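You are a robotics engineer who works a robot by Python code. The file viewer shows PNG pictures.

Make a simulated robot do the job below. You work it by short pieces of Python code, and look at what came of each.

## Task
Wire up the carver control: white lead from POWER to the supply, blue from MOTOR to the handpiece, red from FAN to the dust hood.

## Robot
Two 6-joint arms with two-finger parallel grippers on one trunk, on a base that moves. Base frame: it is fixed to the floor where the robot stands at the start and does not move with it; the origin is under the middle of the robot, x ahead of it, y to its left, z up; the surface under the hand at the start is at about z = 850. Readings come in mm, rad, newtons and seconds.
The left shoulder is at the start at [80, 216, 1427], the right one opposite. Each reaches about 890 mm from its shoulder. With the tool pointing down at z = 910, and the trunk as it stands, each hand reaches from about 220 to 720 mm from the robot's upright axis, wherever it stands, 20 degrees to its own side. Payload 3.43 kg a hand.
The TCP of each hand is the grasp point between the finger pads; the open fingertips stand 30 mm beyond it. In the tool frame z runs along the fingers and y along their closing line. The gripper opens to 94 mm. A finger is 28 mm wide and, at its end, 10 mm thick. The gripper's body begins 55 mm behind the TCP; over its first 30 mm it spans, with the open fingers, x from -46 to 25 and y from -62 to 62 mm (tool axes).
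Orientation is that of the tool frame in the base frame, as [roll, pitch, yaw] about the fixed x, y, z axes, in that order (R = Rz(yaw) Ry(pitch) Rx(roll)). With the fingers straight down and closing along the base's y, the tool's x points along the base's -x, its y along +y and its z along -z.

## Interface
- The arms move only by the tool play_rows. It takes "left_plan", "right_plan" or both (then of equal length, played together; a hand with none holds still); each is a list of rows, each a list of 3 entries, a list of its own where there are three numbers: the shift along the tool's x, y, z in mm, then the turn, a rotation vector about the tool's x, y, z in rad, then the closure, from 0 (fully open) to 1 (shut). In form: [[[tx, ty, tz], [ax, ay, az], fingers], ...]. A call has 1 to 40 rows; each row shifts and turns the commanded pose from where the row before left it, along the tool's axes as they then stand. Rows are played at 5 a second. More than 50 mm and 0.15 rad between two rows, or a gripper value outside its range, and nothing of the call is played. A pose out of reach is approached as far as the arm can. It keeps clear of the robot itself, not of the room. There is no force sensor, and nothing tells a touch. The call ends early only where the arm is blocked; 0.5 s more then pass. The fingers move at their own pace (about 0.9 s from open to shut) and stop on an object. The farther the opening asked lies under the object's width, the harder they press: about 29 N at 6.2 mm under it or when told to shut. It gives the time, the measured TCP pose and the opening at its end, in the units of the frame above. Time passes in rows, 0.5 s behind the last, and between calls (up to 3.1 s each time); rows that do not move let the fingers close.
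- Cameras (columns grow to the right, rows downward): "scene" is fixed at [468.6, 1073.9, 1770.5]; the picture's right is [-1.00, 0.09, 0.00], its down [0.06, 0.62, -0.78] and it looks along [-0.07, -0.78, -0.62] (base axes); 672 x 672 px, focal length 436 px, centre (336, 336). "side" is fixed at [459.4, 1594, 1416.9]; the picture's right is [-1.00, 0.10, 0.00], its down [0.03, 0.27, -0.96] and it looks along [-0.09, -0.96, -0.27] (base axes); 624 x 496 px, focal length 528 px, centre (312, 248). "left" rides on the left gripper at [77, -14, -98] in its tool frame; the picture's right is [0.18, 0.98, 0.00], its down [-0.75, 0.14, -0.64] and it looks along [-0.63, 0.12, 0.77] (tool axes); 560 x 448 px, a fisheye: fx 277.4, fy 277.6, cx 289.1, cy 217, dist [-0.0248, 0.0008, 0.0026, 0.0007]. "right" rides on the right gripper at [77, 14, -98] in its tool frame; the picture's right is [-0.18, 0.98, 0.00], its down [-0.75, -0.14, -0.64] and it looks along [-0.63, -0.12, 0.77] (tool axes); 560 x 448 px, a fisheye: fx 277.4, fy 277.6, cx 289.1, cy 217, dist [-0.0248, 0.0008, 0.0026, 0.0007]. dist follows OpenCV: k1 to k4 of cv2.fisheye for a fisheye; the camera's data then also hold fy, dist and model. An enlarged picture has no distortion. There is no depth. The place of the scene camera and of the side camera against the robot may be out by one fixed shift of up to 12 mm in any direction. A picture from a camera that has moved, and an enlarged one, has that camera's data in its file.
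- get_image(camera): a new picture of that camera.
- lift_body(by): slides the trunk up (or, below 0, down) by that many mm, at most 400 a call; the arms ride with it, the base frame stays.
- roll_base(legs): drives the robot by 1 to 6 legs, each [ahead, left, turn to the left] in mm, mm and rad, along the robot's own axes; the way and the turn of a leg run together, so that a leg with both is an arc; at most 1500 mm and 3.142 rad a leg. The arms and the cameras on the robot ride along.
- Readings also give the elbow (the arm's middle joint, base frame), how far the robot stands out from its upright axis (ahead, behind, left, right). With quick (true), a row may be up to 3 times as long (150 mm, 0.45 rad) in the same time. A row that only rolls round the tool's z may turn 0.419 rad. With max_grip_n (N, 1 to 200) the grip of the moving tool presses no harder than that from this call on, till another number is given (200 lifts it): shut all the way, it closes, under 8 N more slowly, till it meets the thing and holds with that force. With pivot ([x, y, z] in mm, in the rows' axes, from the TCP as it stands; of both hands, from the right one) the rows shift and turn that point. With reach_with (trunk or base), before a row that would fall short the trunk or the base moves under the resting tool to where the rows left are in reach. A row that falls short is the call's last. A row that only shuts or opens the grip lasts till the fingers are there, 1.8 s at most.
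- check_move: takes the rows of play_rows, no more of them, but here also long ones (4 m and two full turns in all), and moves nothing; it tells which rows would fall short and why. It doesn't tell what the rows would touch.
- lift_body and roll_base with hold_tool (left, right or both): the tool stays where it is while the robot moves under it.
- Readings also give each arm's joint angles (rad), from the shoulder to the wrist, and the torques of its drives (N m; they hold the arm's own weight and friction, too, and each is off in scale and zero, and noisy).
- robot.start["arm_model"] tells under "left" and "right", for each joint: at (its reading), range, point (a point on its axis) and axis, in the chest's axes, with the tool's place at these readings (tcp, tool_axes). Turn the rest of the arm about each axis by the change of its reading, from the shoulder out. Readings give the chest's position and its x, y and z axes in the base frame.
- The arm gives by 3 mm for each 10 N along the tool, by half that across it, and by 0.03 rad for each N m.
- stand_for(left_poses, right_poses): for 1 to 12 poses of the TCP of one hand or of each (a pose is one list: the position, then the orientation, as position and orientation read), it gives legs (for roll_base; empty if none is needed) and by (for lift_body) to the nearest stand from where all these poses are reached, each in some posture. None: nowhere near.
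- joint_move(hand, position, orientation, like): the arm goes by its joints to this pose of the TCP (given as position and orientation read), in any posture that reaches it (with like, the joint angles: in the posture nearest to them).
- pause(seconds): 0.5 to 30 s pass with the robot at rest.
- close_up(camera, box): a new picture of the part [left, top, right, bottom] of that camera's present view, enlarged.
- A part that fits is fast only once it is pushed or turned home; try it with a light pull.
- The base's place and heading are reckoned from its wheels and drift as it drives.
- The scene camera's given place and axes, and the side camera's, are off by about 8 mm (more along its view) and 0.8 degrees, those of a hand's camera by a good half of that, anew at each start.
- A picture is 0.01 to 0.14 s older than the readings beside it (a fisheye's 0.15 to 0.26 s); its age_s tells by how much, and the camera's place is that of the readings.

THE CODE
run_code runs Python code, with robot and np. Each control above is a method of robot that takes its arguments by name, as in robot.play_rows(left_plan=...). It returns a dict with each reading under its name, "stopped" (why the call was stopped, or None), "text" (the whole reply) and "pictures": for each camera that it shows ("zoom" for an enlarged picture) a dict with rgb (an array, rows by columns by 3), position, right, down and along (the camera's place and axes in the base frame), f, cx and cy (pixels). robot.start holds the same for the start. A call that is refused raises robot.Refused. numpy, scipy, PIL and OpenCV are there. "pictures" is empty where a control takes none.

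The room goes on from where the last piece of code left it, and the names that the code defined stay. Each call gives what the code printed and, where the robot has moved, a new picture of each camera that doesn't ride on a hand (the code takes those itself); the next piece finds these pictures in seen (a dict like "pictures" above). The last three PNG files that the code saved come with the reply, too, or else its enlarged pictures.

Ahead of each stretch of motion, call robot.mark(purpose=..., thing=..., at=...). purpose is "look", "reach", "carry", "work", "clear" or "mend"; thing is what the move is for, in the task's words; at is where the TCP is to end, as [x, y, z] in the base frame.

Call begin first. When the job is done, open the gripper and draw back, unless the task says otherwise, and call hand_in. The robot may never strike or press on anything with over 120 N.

Request:
begin()

```text
The code runs in /workdir/runs/start0.
clock: 0.0
left_position: [530.9, 396.9, 999.0]
left_orientation: [-3.139, -0.001, 3.141]
left_gripper_width: 94.1
left_joint angles: [0.382, 0.417, 0.0, 1.571, 0.0, -1.988, -0.382]
left_joint torques: [-0.47, 15.36, -0.29, 5.97, -0.06, -0.05, 0.06]
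left_elbow: [248.1, 283.6, 1106.2]
right_position: [601.4, -149.5, 999.3]
right_orientation: [-3.141, 0.0, -3.141]
right_gripper_width: 94.4
right_joint angles: [-0.124, 0.522, 0.0, 1.398, 0.0, -1.92, 0.124]
right_joint torques: [-1.85, 16.94, -1.83, 8.97, 0.12, -0.28, 0.11]
right_elbow: [290.0, -187.5, 1132.8]
trunk travel left (down, up): [-758.0, 82.0]
robot x, y, heading: [-0.6, -1.1, -0.002]
stands out: [646.0, 332.0, 459.0, 304.0]
chest position: [1.1, 0.0, 1426.4]
chest axes: [[1.0, 0.0, -0.0003], [0.0, 1.0, -0.0001], [0.0003, 0.0001, 1.0]]
at 0 s; pictures: scene, side
```

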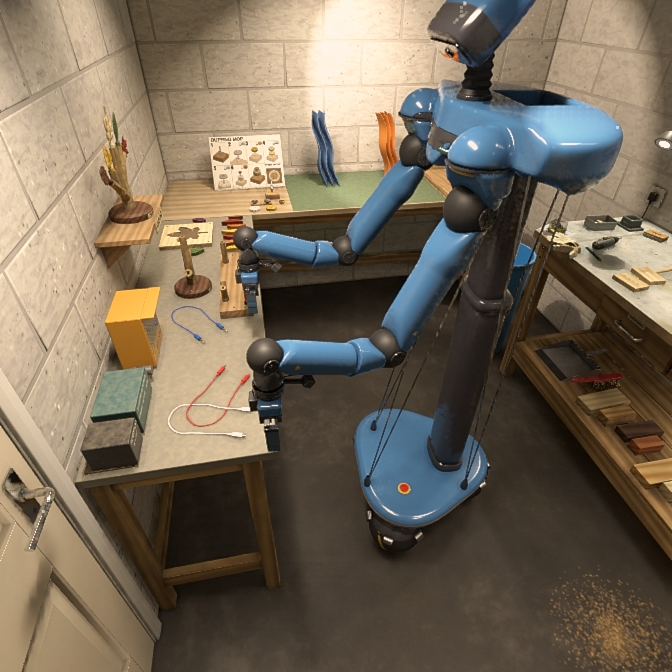

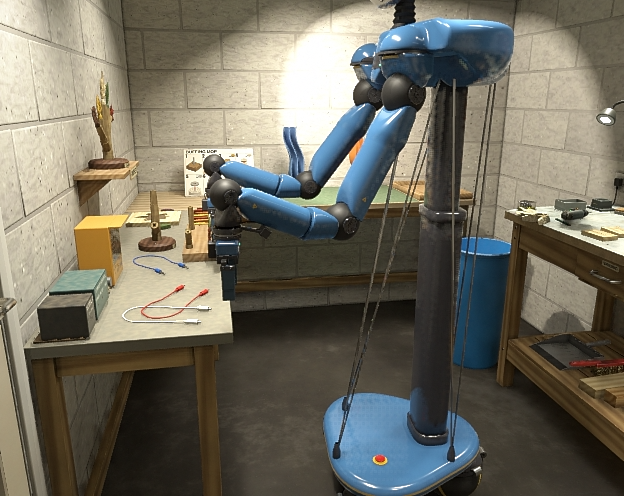

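```python
from PIL import Image
import json
print({k:(v if k not in('pictures',) else list(v.keys())) for k,v in robot.start.items()})
def save(p,name):
    Image.fromarray(p['rgb']).save(name)
r=robot.close_up(camera='scene',box=[70,260,290,480]); z1=r['pictures']['zoom']; save(z1,'z1.png')
print({k:v for k,v in z1.items() if k!='rgb'}, z1['rgb'].shape)
r=robot.get_image(camera='left'); L0=r['pictures']['left']; save(L0,'L0.png')
r=robot.get_image(camera='right'); R0=r['pictures']['right']; save(R0,'R0.png')
print({k:v for k,v in L0.items() if k!='rgb'})
print(r['text'])
```

```text
{'stopped': None, 'text': 'clock: 0.0\nleft_position: [530.9, 396.9, 999.0]\nleft_orientation: [-3.139, -0.001, 3.141]\nleft_gripper_width: 94.1\nleft_joint angles: [0.382, 0.417, 0.0, 1.571, 0.0, -1.988, -0.382]\nleft_joint torques: [-0.47, 15.36, -0.29, 5.97, -0.06, -0.05, 0.06]\nleft_elbow: [248.1, 283.6, 1106.2]\nright_position: [601.4, -149.5, 999.3]\nright_orientation: [-3.141, 0.0, -3.141]\nright_gripper_width: 94.4\nright_joint angles: [-0.124, 0.522, 0.0, 1.398, 0.0, -1.92, 0.124]\nright_joint torques: [-1.85, 16.94, -1.83, 8.97, 0.12, -0.28, 0.11]\nright_elbow: [290.0, -187.5, 1132.8]\ntrunk travel left (down, up): [-758.0, 82.0]\nrobot x, y, heading: [-0.6, -1.1, -0.002]\nstands out: [646.0, 332.0, 459.0, 304.0]\nchest position: [1.1, 0.0, 1426.4]\nchest axes: [[1.0, 0.0, -0.0003], [0.0, 1.0, -0.0001], [0.0003, 0.0001, 1.0]]', 'clock': 0.0, 'left_position': [530.9, 396.9, 999.0], 'left_orientation': [-3.139, -0.001, 3.141], 'left_gripper_width': 94.1, 'left_joint angles': [0.382, 0.417, 0.0, 1.571, 0.0, -1.988, -0.382], 'left_joint torques': [-0.47, 15.36, -0.29, 5.97, -0.06, -0.05, 0.06], 'left_elbow': [248.1, 283.6, 1106.2], 'right_position': [601.4, -149.5, 999.3], 'right_orientation':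 [-3.141, 0.0, -3.141], 'right_gripper_width': 94.4, 'right_joint angles': [-0.124, 0.522, 0.0, 1.398, 0.0, -1.92, 0.124], 'right_joint torques': [-1.85, 16.94, -1.83, 8.97, 0.12, -0.28, 0.11], 'right_elbow': [290.0, -187.5, 1132.8], 'trunk travel left (down, up)': [-758.0, 82.0], 'robot x, y, heading': [-0.6, -1.1, -0.002], 'stands out': [646.0, 332.0, 459.0, 304.0], 'chest position': [1.1, 0.0, 1426.4], 'chest axes': [[1.0, 0.0, -0.0003], [0.0, 1.0, -0.0001], [0.0003, 0.0001, 1.0]], 'pictures': ['scene', 'right', 'left', 'side'], 'arm_model': {'left': {'at': [0.38188, 0.41661, 0.0, 1.57115, 0.0, -1.98758, -0.38188], 'range': [[-1.8675, 1.8675], [-1.15192, 2.16421], [0.0, 0.0], [0.03491, 2.56563], [-2.86234, 2.86234], [-2.00713, 2.00713], [-3.00197, 3.00197]], 'point': [[79.6, 215.5, 102.1], [79.6, 215.6, 0.2], [120.5, 232.0, -99.2], [247.2, 282.8, -316.2], [347.3, 323.1, -308.8], [530.5, 396.7, -221.4], [530.5, 396.7, -291.4]], 'axis': [[-0.0003, -0.0001, 1.0], [0.3727, -0.9279, 0.0001], [0.0, 0.0, 0.0], [0.3727, -0.9279, 0.0001], [-0.8484, -0.3408, -0.4051], [0.3727, -0.9279, 0.0], [-0.0003, -0.0001, 1.0]], 'slides': [False, False, False, False, False, False, False], 'tcp': [530.6, 396.7, -426.4], 'tool_axes': [[-1.0, 0.0, -0.0003], [0.0, 1.0, 0.0001], [0.0003, 0.0001, -1.0]]}, 'right': {'at': [-0.12409, 0.52185, 0.0, 1.39836, 0.0, -1.92021, 0.12392], 'range': [[-1.8675, 1.8675], [-1.15192, 2.16421], [0.0, 0.0], [0.03491, 2.56563], [-2.86234, 2.86234], [-2.00713, 2.00713], [-3.00197, 3.00197]], 'point': [[79.6, -215.7, 102.1], [79.6, -215.7, 0.2], [133.4, -209.0, -94.0], [290.8, -189.4, -295.5], [398.1, -176.0, -295.4], [599.5, -150.9, -221.4], [599.5, -150.9, -291.4]], 'axis': [[0.0003, 0.0001, -1.0], [0.1237, -0.9923, 0.0], [0.0, 0.0, 0.0], [0.1237, -0.9923, 0.0], [0.9323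, 0.1162, 0.3426], [0.1237, -0.9923, 0.0], [0.0002, 0.0, -1.0]], 'slides': [False, False, False, False, False, False, False], 'tcp': [599.5, -150.9, -426.4], 'tool_axes': [[-1.0, 0.0, -0.0002], [0.0, 1.0, 0.0], [0.0002, 0.0, -1.0]]}}}
{'position': array([ 468.6, 1073.9, 1770.5]), 'right': array([-0.9958,  0.0916,  0.    ]), 'down': array([ 0.057 ,  0.6195, -0.7829]), 'along': array([-0.0717, -0.7796, -0.6222]), 'f': 1330.7, 'cx': 812.5, 'cy': 232.1, 'age_s': 0.119} (672, 672, 3)
{'position': array([ 454.8,  382.8, 1096.8]), 'right': array([-0.1847,  0.9828, -0.0011]), 'down': array([0.7528, 0.1422, 0.6428]), 'along': array([ 0.6319,  0.1179, -0.7661]), 'f': 277.4, 'cx': 289.1, 'cy': 217.0, 'fy': 277.6, 'dist': array([-0.0248,  0.0008,  0.0026,  0.0007]), 'model': 'fisheye', 'age_s': 0.221}
taken
at 0 s; pictures: z1.png, L0.png, R0.png
```

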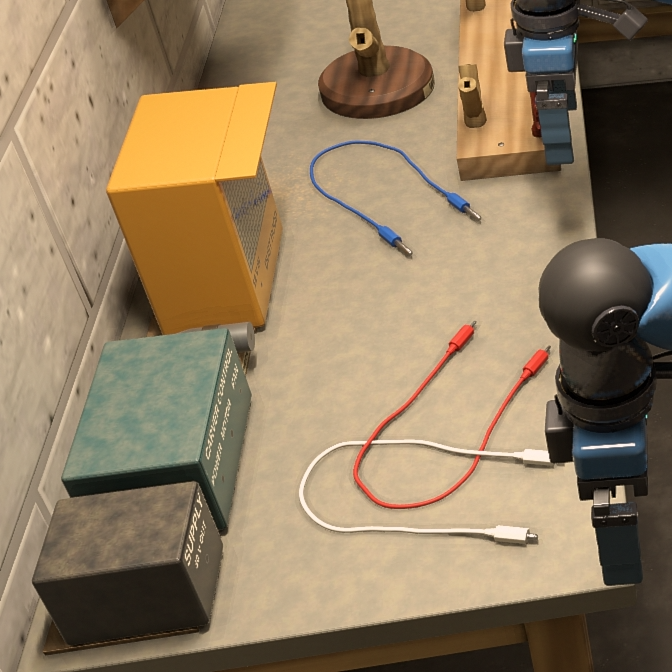

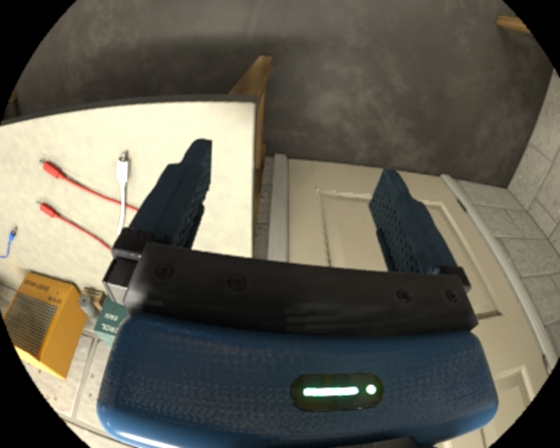

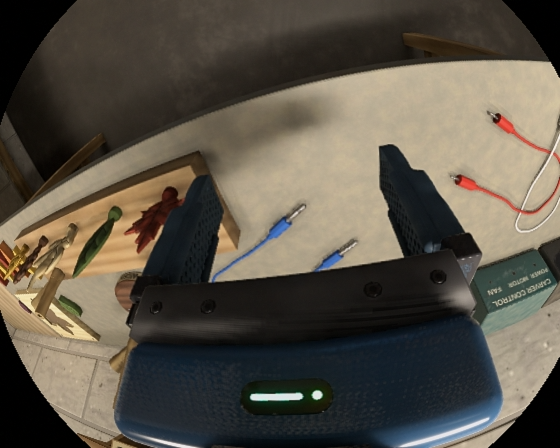

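```python
S0=robot.start['pictures']['scene']; D0=robot.start['pictures']['side']
r=robot.close_up(camera='right',box=[440,230,560,350]); z2=r['pictures']['zoom']; save(z2,'z2.png')
print({k:v for k,v in z2.items() if k!='rgb'}, z2['rgb'].shape)
r=robot.close_up(camera='left',box=[0,240,140,380]); z3=r['pictures']['zoom']; save(z3,'z3.png')
r=robot.close_up(camera='side',box=[30,205,170,345]); z4=r['pictures']['zoom']; save(z4,'z4.png')
```

```text
{'position': array([ 523.1, -136.1, 1096.4]), 'right': array([ 1.837e-01,  9.830e-01, -2.000e-04]), 'down': array([ 0.7538, -0.1408,  0.6419]), 'along': array([ 0.6309, -0.118 , -0.7668]), 'f': 461.9, 'cx': -282.3, 'cy': 61.1, 'age_s': 0.21} (560, 560, 3)
at 0 s; pictures: z2.png, z3.png, z4.png
```

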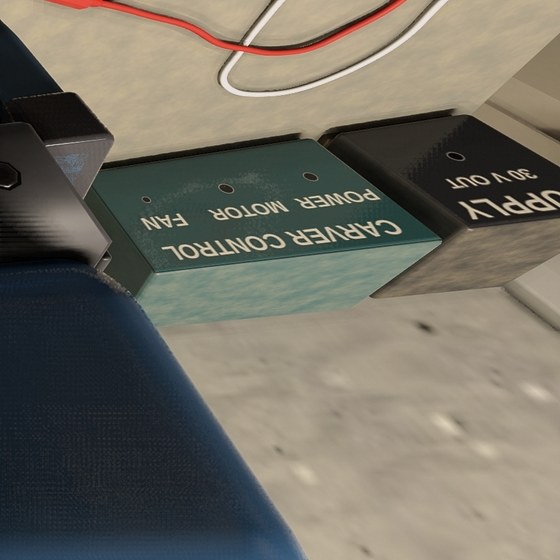

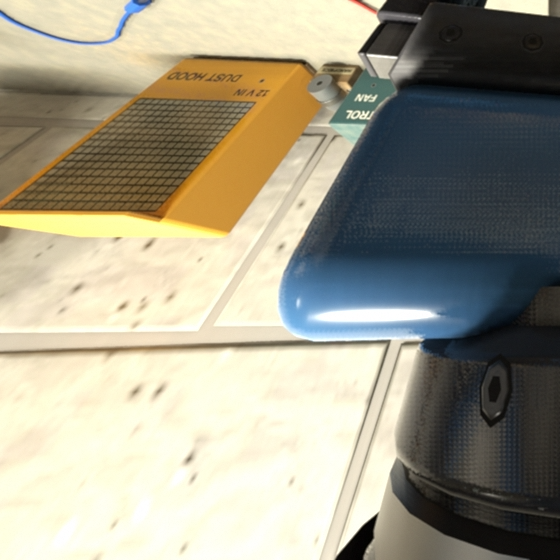

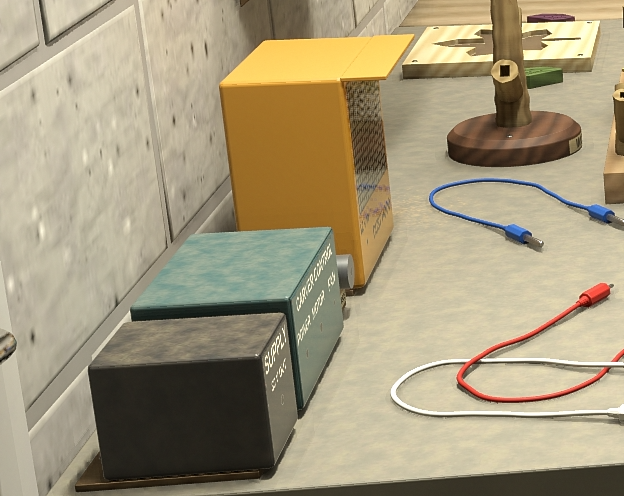

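```python
r=robot.close_up(camera='left',box=[40,260,120,340]); z5=r['pictures']['zoom']; save(z5,'z5.png')
r=robot.close_up(camera='left',box=[20,135,150,265]); z6=r['pictures']['zoom']; save(z6,'z6.png')
r=robot.close_up(camera='right',box=[255,180,375,300]); z7=r['pictures']['zoom']; save(z7,'z7.png')
```

```text
at 0 s; pictures: z5.png, z6.png, z7.png
```

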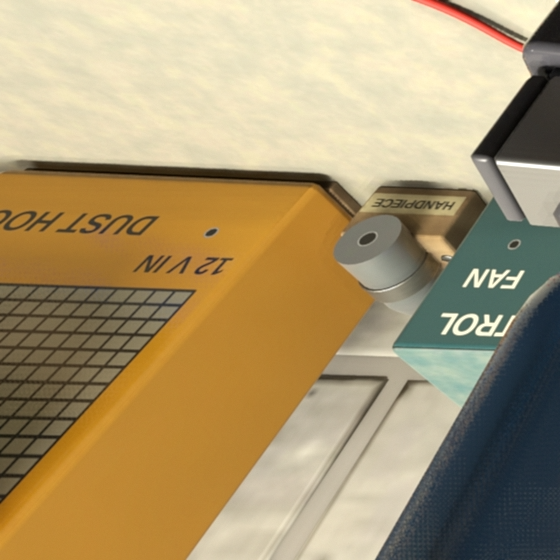

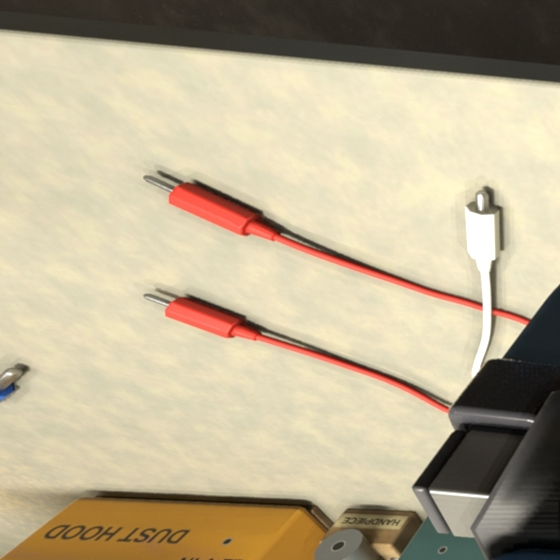

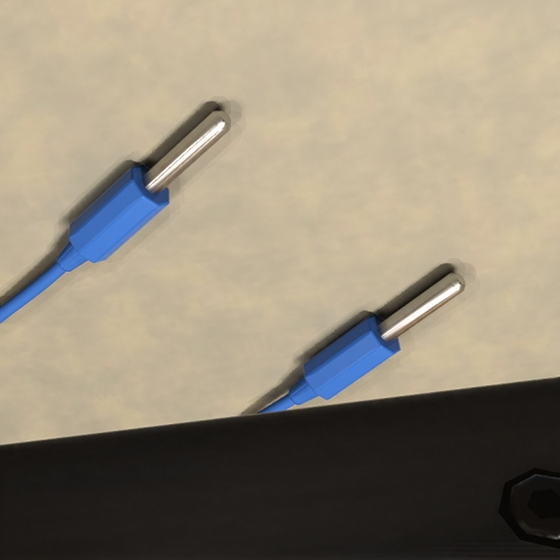

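```python
r=robot.close_up(camera='scene',box=[160,350,272,462]); z8=r['pictures']['zoom']; save(z8,'z8.png')
r=robot.close_up(camera='side',box=[115,245,219,349]); z9=r['pictures']['zoom']; save(z9,'z9.png')
r=robot.close_up(camera='right',box=[430,100,560,250]); z10=r['pictures']['zoom']; save(z10,'z10.png')
for z in (z8,z9,z10,z5,z6,z7): print({k:v for k,v in z.items() if k!='rgb'}, z['rgb'].shape)
```

```text
{'position': array([ 468.6, 1073.9, 1770.5]), 'right': array([-0.9958,  0.0916,  0.    ]), 'down': array([ 0.057 ,  0.6195, -0.7829]), 'along': array([-0.0717, -0.7796, -0.6222]), 'f': 2613.9, 'cx': 1056.0, 'cy': -84.0, 'age_s': 0.119} (672, 672, 3)
{'position': array([ 459.4, 1594. , 1416.9]), 'right': array([-0.9952,  0.0979,  0.    ]), 'down': array([ 0.0262,  0.266 , -0.9636]), 'along': array([-0.0943, -0.959 , -0.2673]), 'f': 2518.6, 'cx': 1003.5, 'cy': 14.3, 'age_s': 0.1} (496, 624, 3)
{'position': array([ 523.1, -136.1, 1096.4]), 'right': array([ 1.837e-01,  9.830e-01, -2.000e-04]), 'down': array([ 0.7538, -0.1408,  0.6419]), 'along': array([ 0.6309, -0.118 , -0.7668]), 'f': 471.3, 'cx': -266.2, 'cy': 413.2, 'age_s': 0.21} (560, 560, 3)
{'position': array([ 454.8,  382.8, 1096.8]), 'right': array([-0.1847,  0.9828, -0.0011]), 'down': array([0.7528, 0.1422, 0.6428]), 'along': array([ 0.6319,  0.1179, -0.7661]), 'f': 740.9, 'cx': 1088.9, 'cy': -56.1, 'age_s': 0.221} (560, 560, 3)
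{'position': array([ 454.8,  382.8, 1096.8]), 'right': array([-0.1847,  0.9828, -0.0011]), 'down': array([0.7528, 0.1422, 0.6428]), 'along': array([ 0.6319,  0.1179, -0.7661]), 'f': 526.5, 'cx': 850.9, 'cy': 336.4, 'age_s': 0.221} (560, 560, 3)
{'position': array([ 523.1, -136.1, 1096.4]), 'right': array([ 1.837e-01,  9.830e-01, -2.000e-04]), 'down': array([ 0.7538, -0.1408,  0.6419]), 'along': array([ 0.6309, -0.118 , -0.7668]), 'f': 1217.4, 'cx': 155.4, 'cy': 169.1, 'age_s': 0.21} (560, 560, 3)
at 0 s; pictures: z8.png, z9.png, z10.png
```

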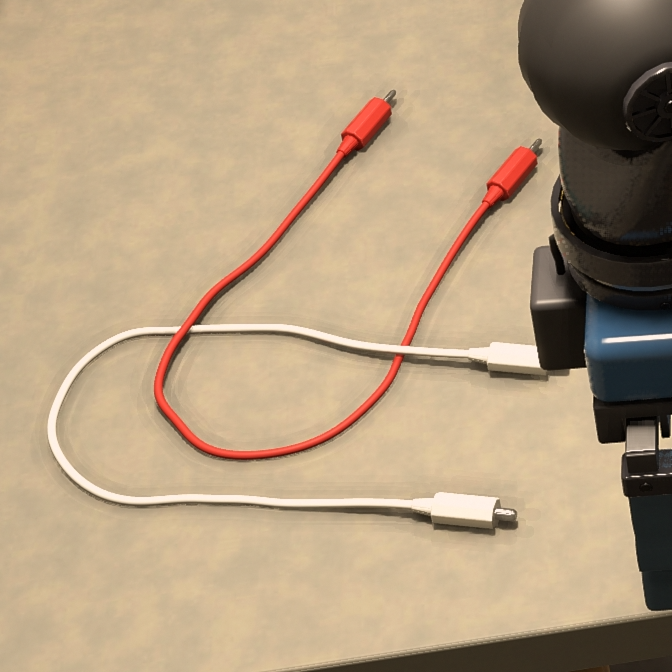

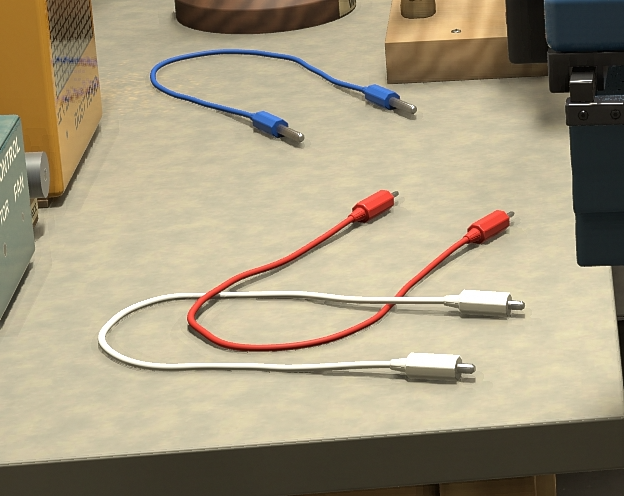

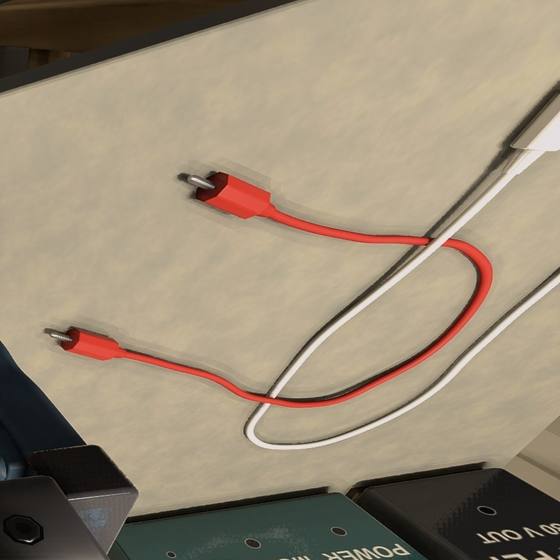

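```python
import cv2
from scipy.spatial.transform import Rotation as Rot
np.set_printoptions(precision=2,suppress=True,linewidth=160)
def ray(p,uv):
    u,v=uv
    if p.get('model')=='fisheye':
        K=np.array([[p['f'],0,p['cx']],[0,p['fy'],p['cy']],[0,0,1.]])
        x,y=(u-p['cx'])/p['f'],(v-p['cy'])/p['fy']
        td=np.hypot(x,y); k=p['dist']; t=td
        for _ in range(20): t=td/(1+k[0]*t**2+k[1]*t**4+k[2]*t**6+k[3]*t**8)
        s=np.sin(t)/max(td,1e-9); c=np.array([x*s,y*s,np.cos(t)])
    else:
        c=np.array([(u-p['cx'])/p['f'],(v-p['cy'])/p['f'],1.])
    d=c[0]*p['right']+c[1]*p['down']+c[2]*p['along']
    return np.array(p['position'],float),d/np.linalg.norm(d)
def proj(p,X):
    d=np.array(X,float)-p['position']
    c=np.array([d@p['right'],d@p['down'],d@p['along']])
    if p.get('model')=='fisheye':
        r=np.hypot(c[0],c[1]); t=np.arctan2(r,c[2]); k=p['dist']
        td=t*(1+k[0]*t**2+k[1]*t**4+k[2]*t**6+k[3]*t**8)
        return np.array([p['cx']+p['f']*td*c[0]/r,p['cy']+p['fy']*td*c[1]/r])
    return np.array([p['cx']+p['f']*c[0]/c[2],p['cy']+p['f']*c[1]/c[2]])
def tri(obs):
    A=np.zeros((3,3));b=np.zeros(3);rs=[]
    for p,uv in obs:
        o,d=ray(p,uv);M=np.eye(3)-np.outer(d,d);A+=M;b+=M@o;rs.append((o,M))
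    X=np.linalg.solve(A,b)
    return X,np.array([np.linalg.norm(M@(X-o)) for o,M in rs])
def onz(p,uv,z):
    o,d=ray(p,uv);return o+d*(z-o[2])/d[2]
print('red A tip',tri([(z6,(145,296)),(z10,(45,331))]),tri([(z8,(393,92)),(z9,(398,193))]))
print('red B tip',tri([(z6,(145,178)),(z10,(179,177))]),tri([(z8,(539,141)),(z9,(514,213))]))
print('red A back',tri([(z6,(238,328)),(z10,(115,350))]),tri([(z8,(352,141)),(z9,(360,213))]))
print('red B back',tri([(z6,(253,224)),(z10,(262,205))]),tri([(z8,(497,190)),(z9,(475,235))]))
print('FAN',tri([(z5,(514,244)),(z2,(146.5,199.5))]))
print('white far tip',onz(z6,(481,190),857),onz(z9,(525,305),857))
print('white near tip',tri([(z8,(517,516)),(z9,(475,369))]))
print('blue1',onz(z7,(225,115),857),onz(z7,(80,250),857),tri([(z1,(480,219)),(z9,(417,111))]))
print('blue2',onz(z7,(462,278),857),onz(z7,(312,385),857),tri([(z1,(411,254)),(z9,(304,139))]))
```

```text
red A tip (array([699.01,  19.94, 851.52]), array([2.44, 2.44])) (array([699.  ,  84.54, 892.4 ]), array([9.67, 9.67]))
red B tip (array([621.09,  63.77, 850.32]), array([1.46, 1.46])) (array([624.58, 125.13, 890.95]), array([9.9, 9.9]))
red A back (array([715.65,  61.35, 854.47]), array([0.12, 0.12])) (array([716.37, 117.78, 891.81]), array([8.61, 8.61]))
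red B back (array([638.98, 105.29, 853.62]), array([0.49, 0.49])) (array([644.03, 154.87, 888.45]), array([8.83, 8.83]))
FAN (array([900.64, 140.02, 886.84]), array([1.42, 1.42]))
white far tip [595.1  227.32 857.  ] [604.06 193.37 857.  ]
white near tip (array([623.01, 349.63, 885.26]), array([7.47, 7.47]))
blue1 [ 706.08 -152.82  857.  ] [ 744.48 -198.33  857.  ] (array([708.53, -76.19, 895.36]), array([11.18, 11.18]))
blue2 [774.37 -96.63 857.  ] [ 812.08 -142.16  857.  ] (array([774.49, -23.45, 894.98]), array([10.29, 10.29]))
at 0 s; pictures: none, as the robot has not moved
```

```python
def zoom(cam,box,name=None):
    p=robot.close_up(camera=cam,box=[int(round(b)) for b in box])['pictures']['zoom']
    if name: save(p,name)
    return p
z11=zoom('scene',[75,362,187,474],'z11.png')
z12=zoom('side',[30,258,134,341],'z12.png')
z13=zoom('scene',[95,275,207,387],'z13.png')
for z in (z11,z12,z13): print(z['f'],z['cx'],z['cy'])
```

```text
2613.9 1566.0 -156.0
3155.8 1686.5 -59.8
2613.9 1446.0 366.0
at 0 s; pictures: z11.png, z12.png, z13.png
```

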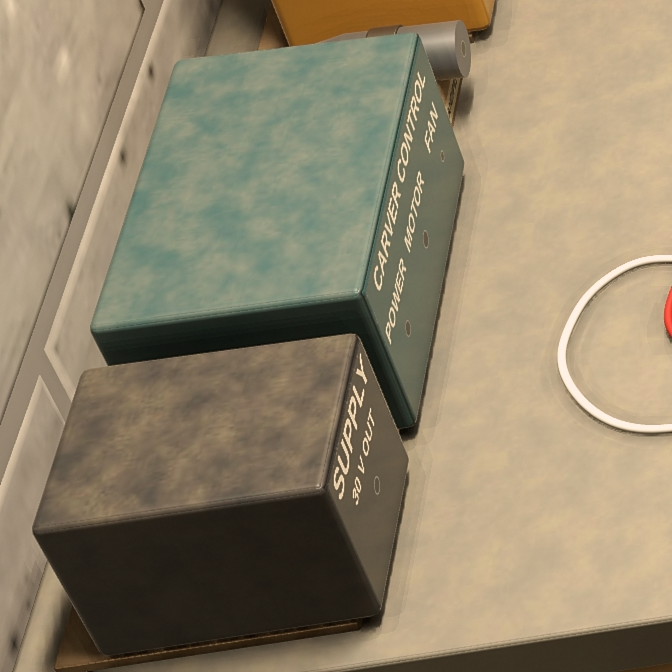

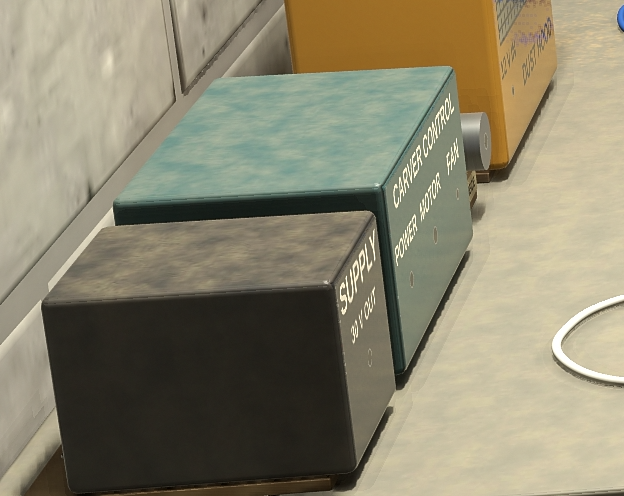

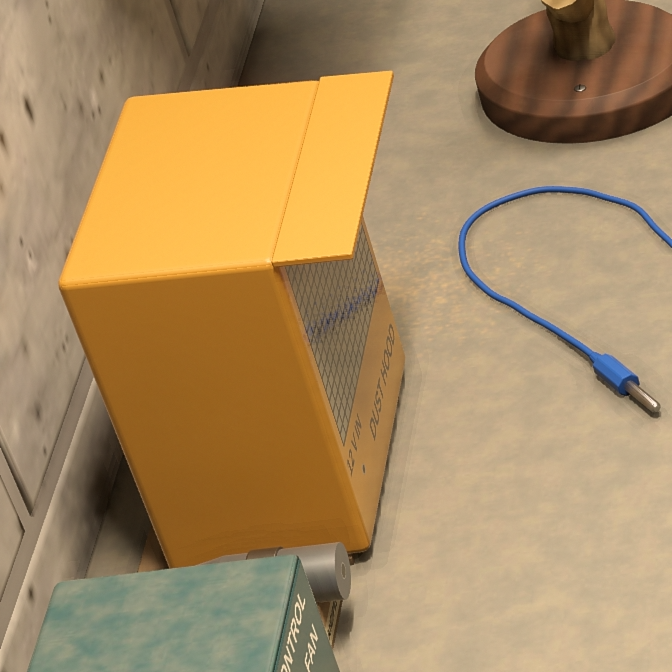

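```python
from scipy.optimize import least_squares
for z,c in ((z1,'scene'),(z2,'right'),(z3,'left'),(z4,'side'),(z5,'left'),(z6,'left'),(z7,'right'),(z8,'scene'),(z9,'side'),(z10,'right'),(z11,'scene'),(z12,'side'),(z13,'scene'),(L0,'left'),(R0,'right'),(S0,'scene'),(D0,'side')): z['cam']=c
def zoom(cam,box,name=None):
    p=robot.close_up(camera=cam,box=[int(round(b)) for b in box])['pictures']['zoom']; p['cam']=cam
    if name: save(p,name)
    return p
def crops(items,name,half=16,sc=7,cols=6):
    ims=[]
    for p,uv in items:
        u,v=uv
        M=np.array([[sc,0,-(u-half)*sc],[0,sc,-(v-half)*sc]],float)
        im=cv2.warpAffine(p['rgb'],M,(2*half*sc,2*half*sc),flags=cv2.INTER_CUBIC).copy()
        c=half*sc
        for a,b in(((c-14,c),(c-4,c)),((c+4,c),(c+14,c)),((c,c-14),(c,c-4)),((c,c+4),(c,c+14))): cv2.line(im,a,b,(255,0,255),1)
        ims.append(im)
    while len(ims)%cols: ims.append(np.zeros_like(ims[0]))
    Image.fromarray(np.vstack([np.hstack(ims[i:i+cols]) for i in range(0,len(ims),cols)])).save(name)
OBS={
 'SUP':[(z11,(377,485)),(z12,(370,358)),(z2,(456,156.5))],
 'POW':[(z11,(408,328.5)),(z12,(412,279.5)),(z2,(310,176.5))],
 'MOT':[(z11,(425.5,239.5)),(z12,(435.5,234.5)),(z2,(226.5,188.5))],
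 'FAN':[(z11,(442.5,156)),(z12,(457.5,193.5)),(z2,(146.5,199.5)),(z5,(514,244))],
 'HP':[(z11,(463.5,50)),(z12,(486,141)),(z5,(367,239.5))],
 'HOOD':[(z13,(364,468.5)),(z12,(513,90)),(z5,(211,232))],
 'RAtip':[(z6,(145,296)),(z10,(45,331)),(z8,(393,92)),(z9,(398,193))],
 'RBtip':[(z6,(145,178)),(z10,(179,177)),(z8,(539,141)),(z9,(514,213))],
 'W2tip':[(z8,(517,516)),(z9,(475,369))],
 'W1tip':[(z6,(481,192)),(z9,(525,305))],
 'B1tip':[(z7,(225,115)),(z1,(480,219)),(z9,(416,111))],
 'B2tip':[(z7,(462,278)),(z13,(658,410)),(z9,(303,139))],
}
crops([o for k in OBS for o in OBS[k]],'c.png',half=14,sc=6,cols=8)
```

```text
at 0 s; pictures: c.png
```

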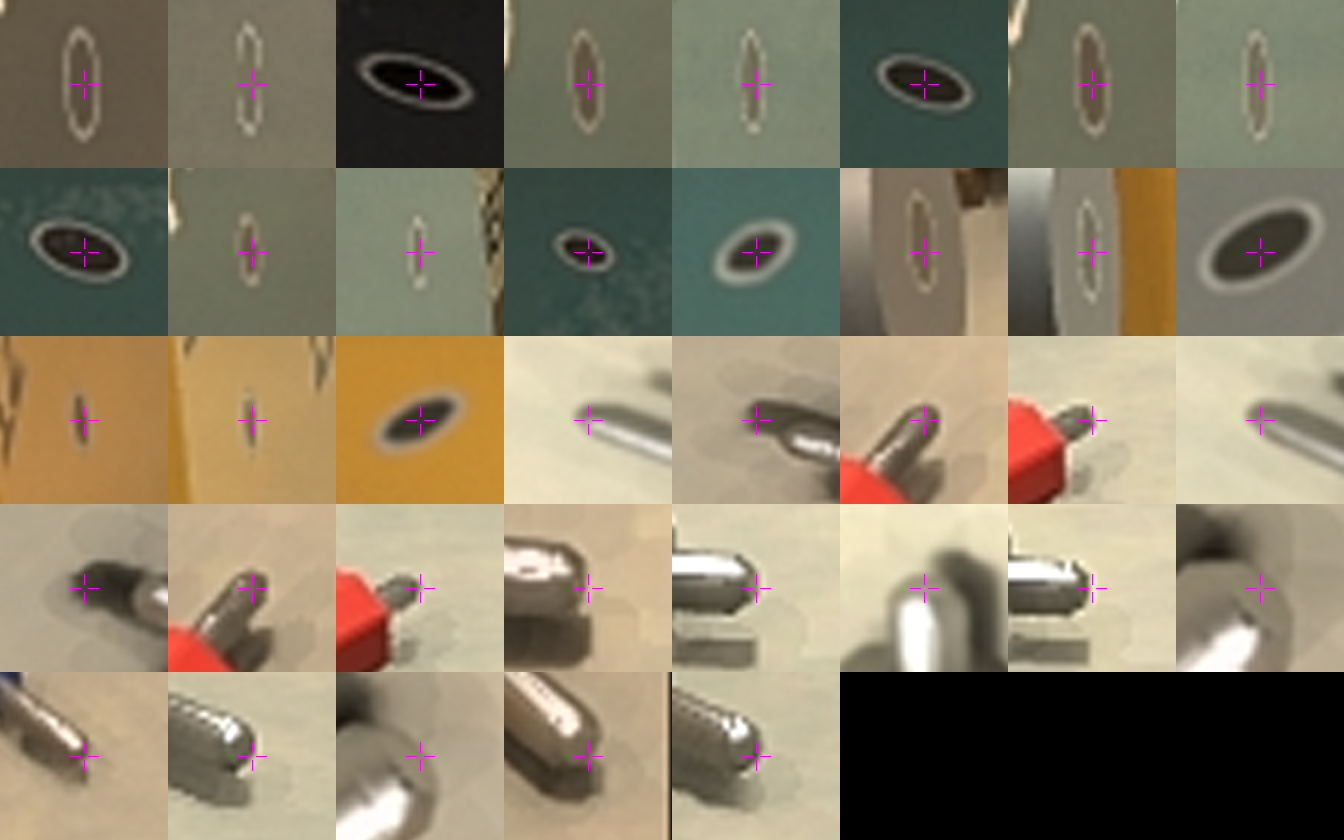

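```python
OBS={
 'SUP':[(z11,(376.5,484.8)),(z12,(369.4,357.1)),(z2,(455.3,156.0))],
 'POW':[(z11,(407.6,328.0)),(z12,(411.3,279.1)),(z2,(310.1,176.2))],
 'MOT':[(z11,(425.4,238.9)),(z12,(435.1,234.6)),(z2,(225.9,188.1))],
 'FAN':[(z11,(441.9,155.6)),(z12,(457.2,193.5)),(z2,(145.9,199.1)),(z5,(513.7,243.9))],
 'HP':[(z11,(463,48.2)),(z12,(485.5,140.7)),(z5,(367,238.4))],
 'HOOD':[(z13,(363.4,468.3)),(z12,(512.8,90.3)),(z5,(210.7,232.2))],
 'RAtip':[(z6,(147,297.5)),(z10,(52,334.5)),(z8,(392,93)),(z9,(395,193))],
 'RBtip':[(z6,(147,179.5)),(z10,(191,180)),(z8,(538,142)),(z9,(511,213.5))],
 'W2tip':[(z8,(511,514)),(z9,(469,368))],
 'W1tip':[(z6,(481,195)),(z9,(519,304.5))],
 'B1tip':[(z7,(219,122)),(z1,(478,217)),(z9,(411,109))],
 'B2tip':[(z7,(453,284)),(z13,(655,408)),(z9,(298,137))],
}
CAMS=['scene','side','left','right']
CAL={c:np.zeros(6) for c in CAMS}
def cor(p,cal=None):
    c=(CAL if cal is None else cal)[p['cam']]
    B=np.array([p['right'],p['down'],p['along']],float).T
    U,_,Vt=np.linalg.svd(B);B=U@Vt
    q=dict(p); q['position']=np.array(p['position'])+B@c[:3]
    B2=B@Rot.from_rotvec(c[3:]).as_matrix()
    q['right'],q['down'],q['along']=B2.T
    if p.get('model')!='fisheye': q['cx']=p['cx']-.5;q['cy']=p['cy']-.5
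    return q
def BA(OBS,extra=None,verbose=True):
    names=list(OBS)
    X0=[tri([(cor(p),uv) for p,uv in OBS[n]])[0] for n in names]
    def unpack(x):
        return {c:x[6*i:6*i+6] for i,c in enumerate(CAMS)},{n:x[24+3*i:27+3*i] for i,n in enumerate(names)}
    def f(x):
        cal,P=unpack(x);r=[]
        for c in CAMS:
            st,sr=(8,0.009) if c in('scene','side') else (3,0.005)
            r+=list(cal[c][:3]/st)+list(cal[c][3:]/sr)
        for n in names:
            for p,uv in OBS[n]:
                r+=list((proj(cor(p,cal),P[n])-uv)/(1.5 if 'tip' in n else 0.6))
        if extra: r+=extra(cal,P)
        return np.array(r)
    s=least_squares(f,np.r_[np.concatenate([CAL[c] for c in CAMS]),np.ravel(X0)],x_scale='jac',loss='soft_l1',f_scale=2)
    cal,P=unpack(s.x); sd=np.sqrt(np.diag(np.linalg.inv(s.jac.T@s.jac)))
    if verbose:
        for c in CAMS: print(c,cal[c][:3],np.degrees(cal[c][3:]))
        for i,n in enumerate(names): print(n,P[n],'sd',sd[24+3*i:27+3*i],'res',np.array([np.linalg.norm(proj(cor(p,cal),P[n])-uv) for p,uv in OBS[n]]))
    return cal,P
def ex(cal,P):
    zs=np.array([P[n][2] for n in P if 'tip' in n])
    return list((zs-zs.mean())/1.0)+[(P['POW'][2]-P['MOT'][2])/.2,(P['FAN'][2]-P['MOT'][2])/.2,(zs.mean()-857)/4]
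CAL,P=BA(OBS,ex)
```

```text
scene [ 3.81 -0.6  -4.99] [0.49 0.79 0.08]
side [10.8   5.27  2.56] [-0.34 -0.29  0.06]
left [-2.44  1.45  1.27] [0.02 0.1  0.35]
right [ 1.3   0.51 -1.89] [-0.01  0.02  0.04]
SUP [880.16 336.41 888.68] sd [2.91 2.67 2.49] res [0.17 0.18 0.07]
POW [888.18 249.22 888.62] sd [2.91 2.61 2.44] res [0.01 0.02 0.06]
MOT [893.14 194.72 888.64] sd [2.93 2.61 2.43] res [0.12 0.21 0.07]
FAN [898.12 140.16 888.62] sd [2.96 2.62 2.42] res [0.07 0.14 0.07 0.22]
HP [905.27  63.71 888.59] sd [3.03 2.81 2.49] res [0.03 0.16 0.12]
HOOD [912.38 -15.63 888.71] sd [3.13 3.08 2.57] res [0.11 0.25 0.13]
RAtip [698.8   24.72 854.53] sd [2.63 2.63 2.37] res [0.6  0.37 0.23 0.4 ]
RBtip [620.85  69.5  854.18] sd [2.46 2.58 2.3 ] res [0.16 0.63 0.3  1.05]
W2tip [620.27 311.18 854.41] sd [2.53 2.73 2.48] res [0.07 0.13]
W1tip [600.87 224.29 854.5 ] sd [2.51 2.5  2.44] res [0.82 0.98]
B1tip [ 711.07 -153.33  854.54] sd [2.89 2.97 2.51] res [0.33 1.06 0.52]
B2tip [780.58 -96.79 854.49] sd [2.99 2.84 2.45] res [0.33 1.23 0.76]
at 0 s; pictures: none, as the robot has not moved
```

```python
yawS=np.radians(5.24); nS=np.array([np.cos(yawS),np.sin(yawS),0]); tS=np.array([-nS[1],nS[0],0])
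def onpl(p,uv,X0,n):
    o,d=ray(cor(p),uv);return o+d*((X0-o)@n)/(d@n)
def oz(p,uv,z): return onz(cor(p),uv,z)
def T(*o): return tri([(cor(p),uv) for p,uv in o])
F=P['MOT']
for nm,p,uv in [('ctl top near',z11,(361,293)),('ctl top far',z11,(418,34)),('ctl bot',z11,(413,428)),('sup top near',z11,(323,487)),('sup top far',z11,(357,336)),('sup bot near',z11,(381,614)),('hood top near',z13,(271,264)),('hood top far',z13,(320,79)),('hood bot',z13,(368,548))]:
    print(nm,onpl(p,uv,F,nS))
zt=onpl(z13,(271,264),F,nS)[2]
print('lip',oz(z13,(353,257),zt),T((z13,(353,257)),(z4,(386,78))),T((z13,(393,72)),(z4,(414,35))))
za=854.5
print('W2',[oz(z8,uv,za) for uv in [(517,515),(497,512),(433,507),(412,505)]])
print('W2 side',[oz(z9,uv,za) for uv in [(475,368),(459,367),(409,365),(391,365)]])
print('W1',[oz(z8,uv,za) for uv in [(488,356),(469,354)]],[oz(z9,uv,za) for uv in [(525,304),(508,304),(460,302),(443,301)]])
print('RA',[oz(z6,uv,za) for uv in [(144,296),(170,307),(235,327),(257,335)]])
print('RB',[oz(z6,uv,za) for uv in [(144,178),(175,192),(250,222),(277,236)]])
print('B1',[oz(z7,uv,za) for uv in [(227,113),(150,185),(85,246),(63,267)]])
print('B2',[oz(z7,uv,za) for uv in [(463,277),(385,334),(317,383),(292,401)]])
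wp=[(469,354),(400,351),(340,343),(290,330),(190,328),(135,331),(90,355),(60,395),(52,435),(70,475),(115,499),(200,498),(300,502),(412,505)]
rp=[(341,155),(300,205),(260,255),(212,293),(188,328),(162,370),(160,402),(195,442),(240,455),(300,446),(350,421),(388,385),(402,350),(425,295),(455,245),(486,205)]
bp=[(378,229),(350,209),(322,192),(311,172),(323,152),(355,143),(398,150),(420,173),(447,195)]
for nm,pp,p in(('w',wp,z8),('r',rp,z8),('b',bp,z1)):
    X=np.array([oz(p,uv,850) for uv in pp]);print(nm,np.linalg.norm(np.diff(X,axis=0),axis=1).sum(),X[:,:2].round().tolist())
print('table edge',oz(z1,(600,260),848),oz(z8,(650,612),848),oz(z8,(270,670),848),oz(L0,(255,102),848),oz(L0,(130,104),848))
print('board',oz(z1,(458,180),848),oz(z1,(558,170),848),'stand',oz(z13,(580,140),848))
print('base',oz(S0,(353,440),200),oz(S0,(365,500),200),oz(S0,(400,527),200),oz(S0,(375,412),200),'wheel',oz(S0,(392,550),0),'leg',oz(S0,(272,587),0))
```

```text
ctl top near [885.28 280.35 945.13]
ctl top far [900.32 116.37 945.13]
ctl bot [885.06 282.84 860.89]
sup top near [876.23 379.05 940.81]
sup top far [883.52 299.58 939.8 ]
sup bot near [876.31 378.17 857.53]
hood top near [ 909.01   21.67 1046.46]
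hood top far [ 924.32 -145.24 1046.88]
hood bot [909.41  17.31 862.22]
lip [ 871.84   19.42 1046.46] (array([ 874.32,   12.49, 1041.68]), array([0.18, 0.18])) (array([ 890.36, -156.08, 1042.6 ]), array([0.11, 0.11]))
W2 [array([617.58, 312.05, 854.5 ]), array([626.45, 309.51, 854.5 ]), array([654.74, 303.95, 854.5 ]), array([664.06, 301.93, 854.5 ])]
W2 side [array([617.02, 311.86, 854.5 ]), array([625.81, 309.66, 854.5 ]), array([653.19, 304.26, 854.5 ]), array([662.94, 303.3 , 854.5 ])]
W1 [array([636.54, 216.06, 854.5 ]), array([645.49, 213.93, 854.5 ])] [array([598.02, 222.94, 854.5 ]), array([607.78, 221.96, 854.5 ]), array([635.69, 216.16, 854.5 ]), array([645.66, 213.65, 854.5 ])]
RA [array([698.43,  23.41, 854.5 ]), array([704.55,  32.81, 854.5 ]), array([714.37,  60.94, 854.5 ]), array([718.9 ,  70.37, 854.5 ])]
RB [array([619.96,  69.08, 854.5 ]), array([625.33,  79.12, 854.5 ]), array([636.78, 106.15, 854.5 ]), array([643.18, 115.51, 854.5 ])]
B1 [array([ 708.55, -150.9 ,  854.5 ]), array([ 728.44, -174.38,  854.5 ]), array([ 746.93, -196.14,  854.5 ]), array([ 753.7 , -203.97,  854.5 ])]
B2 [array([778.38, -93.97, 854.5 ]), array([ 798.11, -117.13,  854.5 ]), array([ 816.47, -139.03,  854.5 ]), array([ 823.58, -147.53,  854.5 ])]
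w 423.51638583422977 [[646.0, 210.0], [679.0, 205.0], [708.0, 197.0], [732.0, 186.0], [780.0, 180.0], [805.0, 180.0], [824.0, 193.0], [833.0, 217.0], [832.0, 241.0], [819.0, 266.0], [797.0, 282.0], [759.0, 285.0], [715.0, 292.0], [665.0, 298.0]]
r 432.6396331313195 [[721.0, 65.0], [738.0, 100.0], [753.0, 134.0], [773.0, 158.0], [780.0, 180.0], [788.0, 206.0], [786.0, 226.0], [766.0, 252.0], [745.0, 262.0], [719.0, 259.0], [698.0, 246.0], [682.0, 226.0], [678.0, 204.0], [670.0, 169.0], [658.0, 136.0], [645.0, 109.0]]
b 415.9633801819939 [[823.0, -149.0], [860.0, -190.0], [898.0, -227.0], [919.0, -269.0], [912.0, -311.0], [877.0, -327.0], [822.0, -307.0], [789.0, -255.0], [753.0, -208.0]]
table edge [573.04 -72.69 848.  ] [558.99 364.92 848.  ] [716.77 379.05 848.  ] [532.77 364.03 848.  ] [544.36 234.59 848.  ]
board [ 743.64 -239.53  848.  ] [ 626.78 -249.22  848.  ] stand [ 866.77 -388.36  848.  ]
base [ 245.88 -160.03  200.  ] [238.34 137.43 200.  ] [124.65 260.46 200.  ] [ 118.28 -315.35  200.  ] wheel [135.09 248.88   0.  ] leg [618.09 341.37   0.  ]
at 0 s; pictures: none, as the robot has not moved
```

```python
g1=zoom('side',[170,170,310,310],'g1.png')
g2=zoom('scene',[215,335,335,455],'g2.png')
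Rl=Rot.from_euler('xyz',robot.start['left_orientation']).as_matrix(); pl=np.array(robot.start['left_position'])
for g,nm in((g1,'g1.png'),(g2,'g2.png')):
    im=g['rgb'].copy()
    for t in [(0,47,30),(14,47,30),(-14,47,30),(0,-47,30),(0,47,0),(-46,62,-55),(25,62,-55),(77,-14,-98),(0,0,-205),(-46,0,-120),(-70,0,-120)]:
        uv=proj(cor(g),pl+Rl@np.array(t));cv2.circle(im,tuple(int(round(a)) for a in uv),3,(255,0,0),-1)
    Image.fromarray(im).save(nm)
g3=zoom('left',[120,125,240,275],'g3.png')
```

```text
at 0 s; pictures: g1.png, g2.png, g3.png
```

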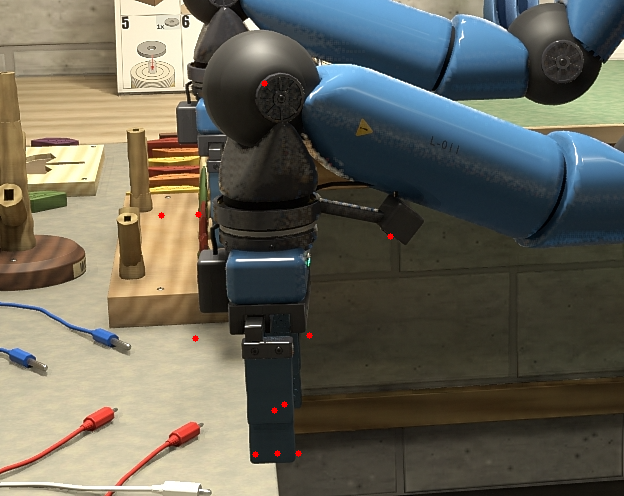

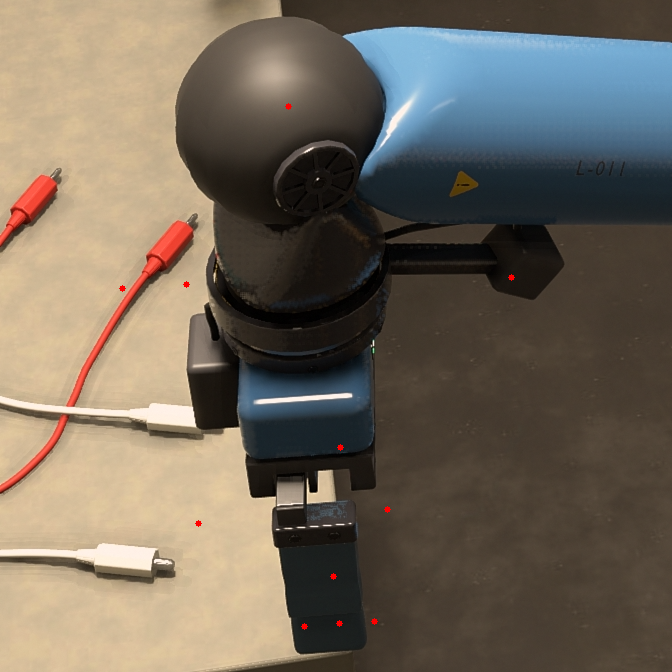

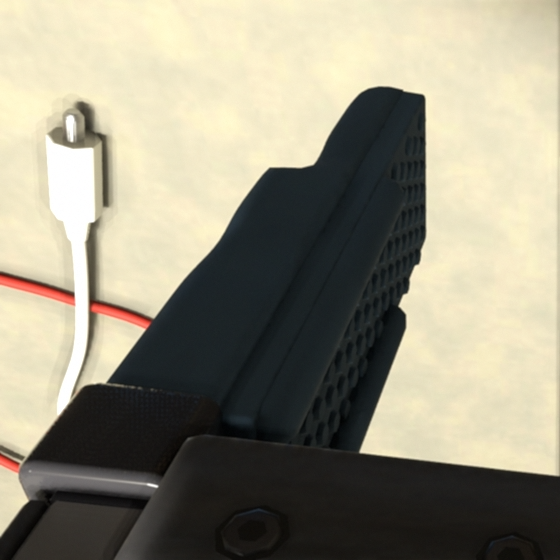

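```python
Rr=Rot.from_euler('xyz',robot.start['right_orientation']).as_matrix(); pr=np.array(robot.start['right_position'])
fz={}
ims=[]
for cam,p0,R_,P_ in(('left',L0,Rl,pl),('right',R0,Rr,pr)):
    row=[]
    for s in(-1,1):
        c=proj(cor(p0),P_+R_@np.array([0,s*50,27]))
        g=zoom(cam,[c[0]-47,c[1]-47,c[0]+47,c[1]+47]);fz[cam,s]=g
        im=np.clip(255*(g['rgb']/255.)**0.5,0,255).astype(np.uint8).copy()
        for t in [(14,s*47.1,30),(-14,s*47.1,30),(14,s*57.1,30),(14,s*47.1,0)]:
            uv=proj(cor(g),P_+R_@np.array(t));cv2.circle(im,tuple(int(round(a)) for a in uv),3,(255,0,0),-1);print(cam,t,uv)
        row.append(im)
    ims.append(np.hstack(row))
Image.fromarray(np.vstack(ims)).save('f.png')
```

```text
left (14, -47.1, 30) [344.09 166.36]
left (-14, -47.1, 30) [348.83 405.08]
left (14, -57.1, 30) [239.19 148.59]
left (14, -47.1, 0) [256.67 315.72]
left (14, 47.1, 30) [269.28 163.87]
left (-14, 47.1, 30) [171.31 376.09]
left (14, 57.1, 30) [359.58 179.17]
left (14, 47.1, 0) [365.4  333.95]
right (14, -47.1, 30) [288.01 159.42]
right (-14, -47.1, 30) [383.24 366.98]
right (14, -57.1, 30) [197.73 174.94]
right (14, -47.1, 0) [200.71 334.76]
right (14, 47.1, 30) [215.8  172.39]
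right (-14, 47.1, 30) [211.47 401.59]
right (14, 57.1, 30) [317.96 154.82]
right (14, 47.1, 0) [304.24 324.71]
at 0 s; pictures: f.png
```

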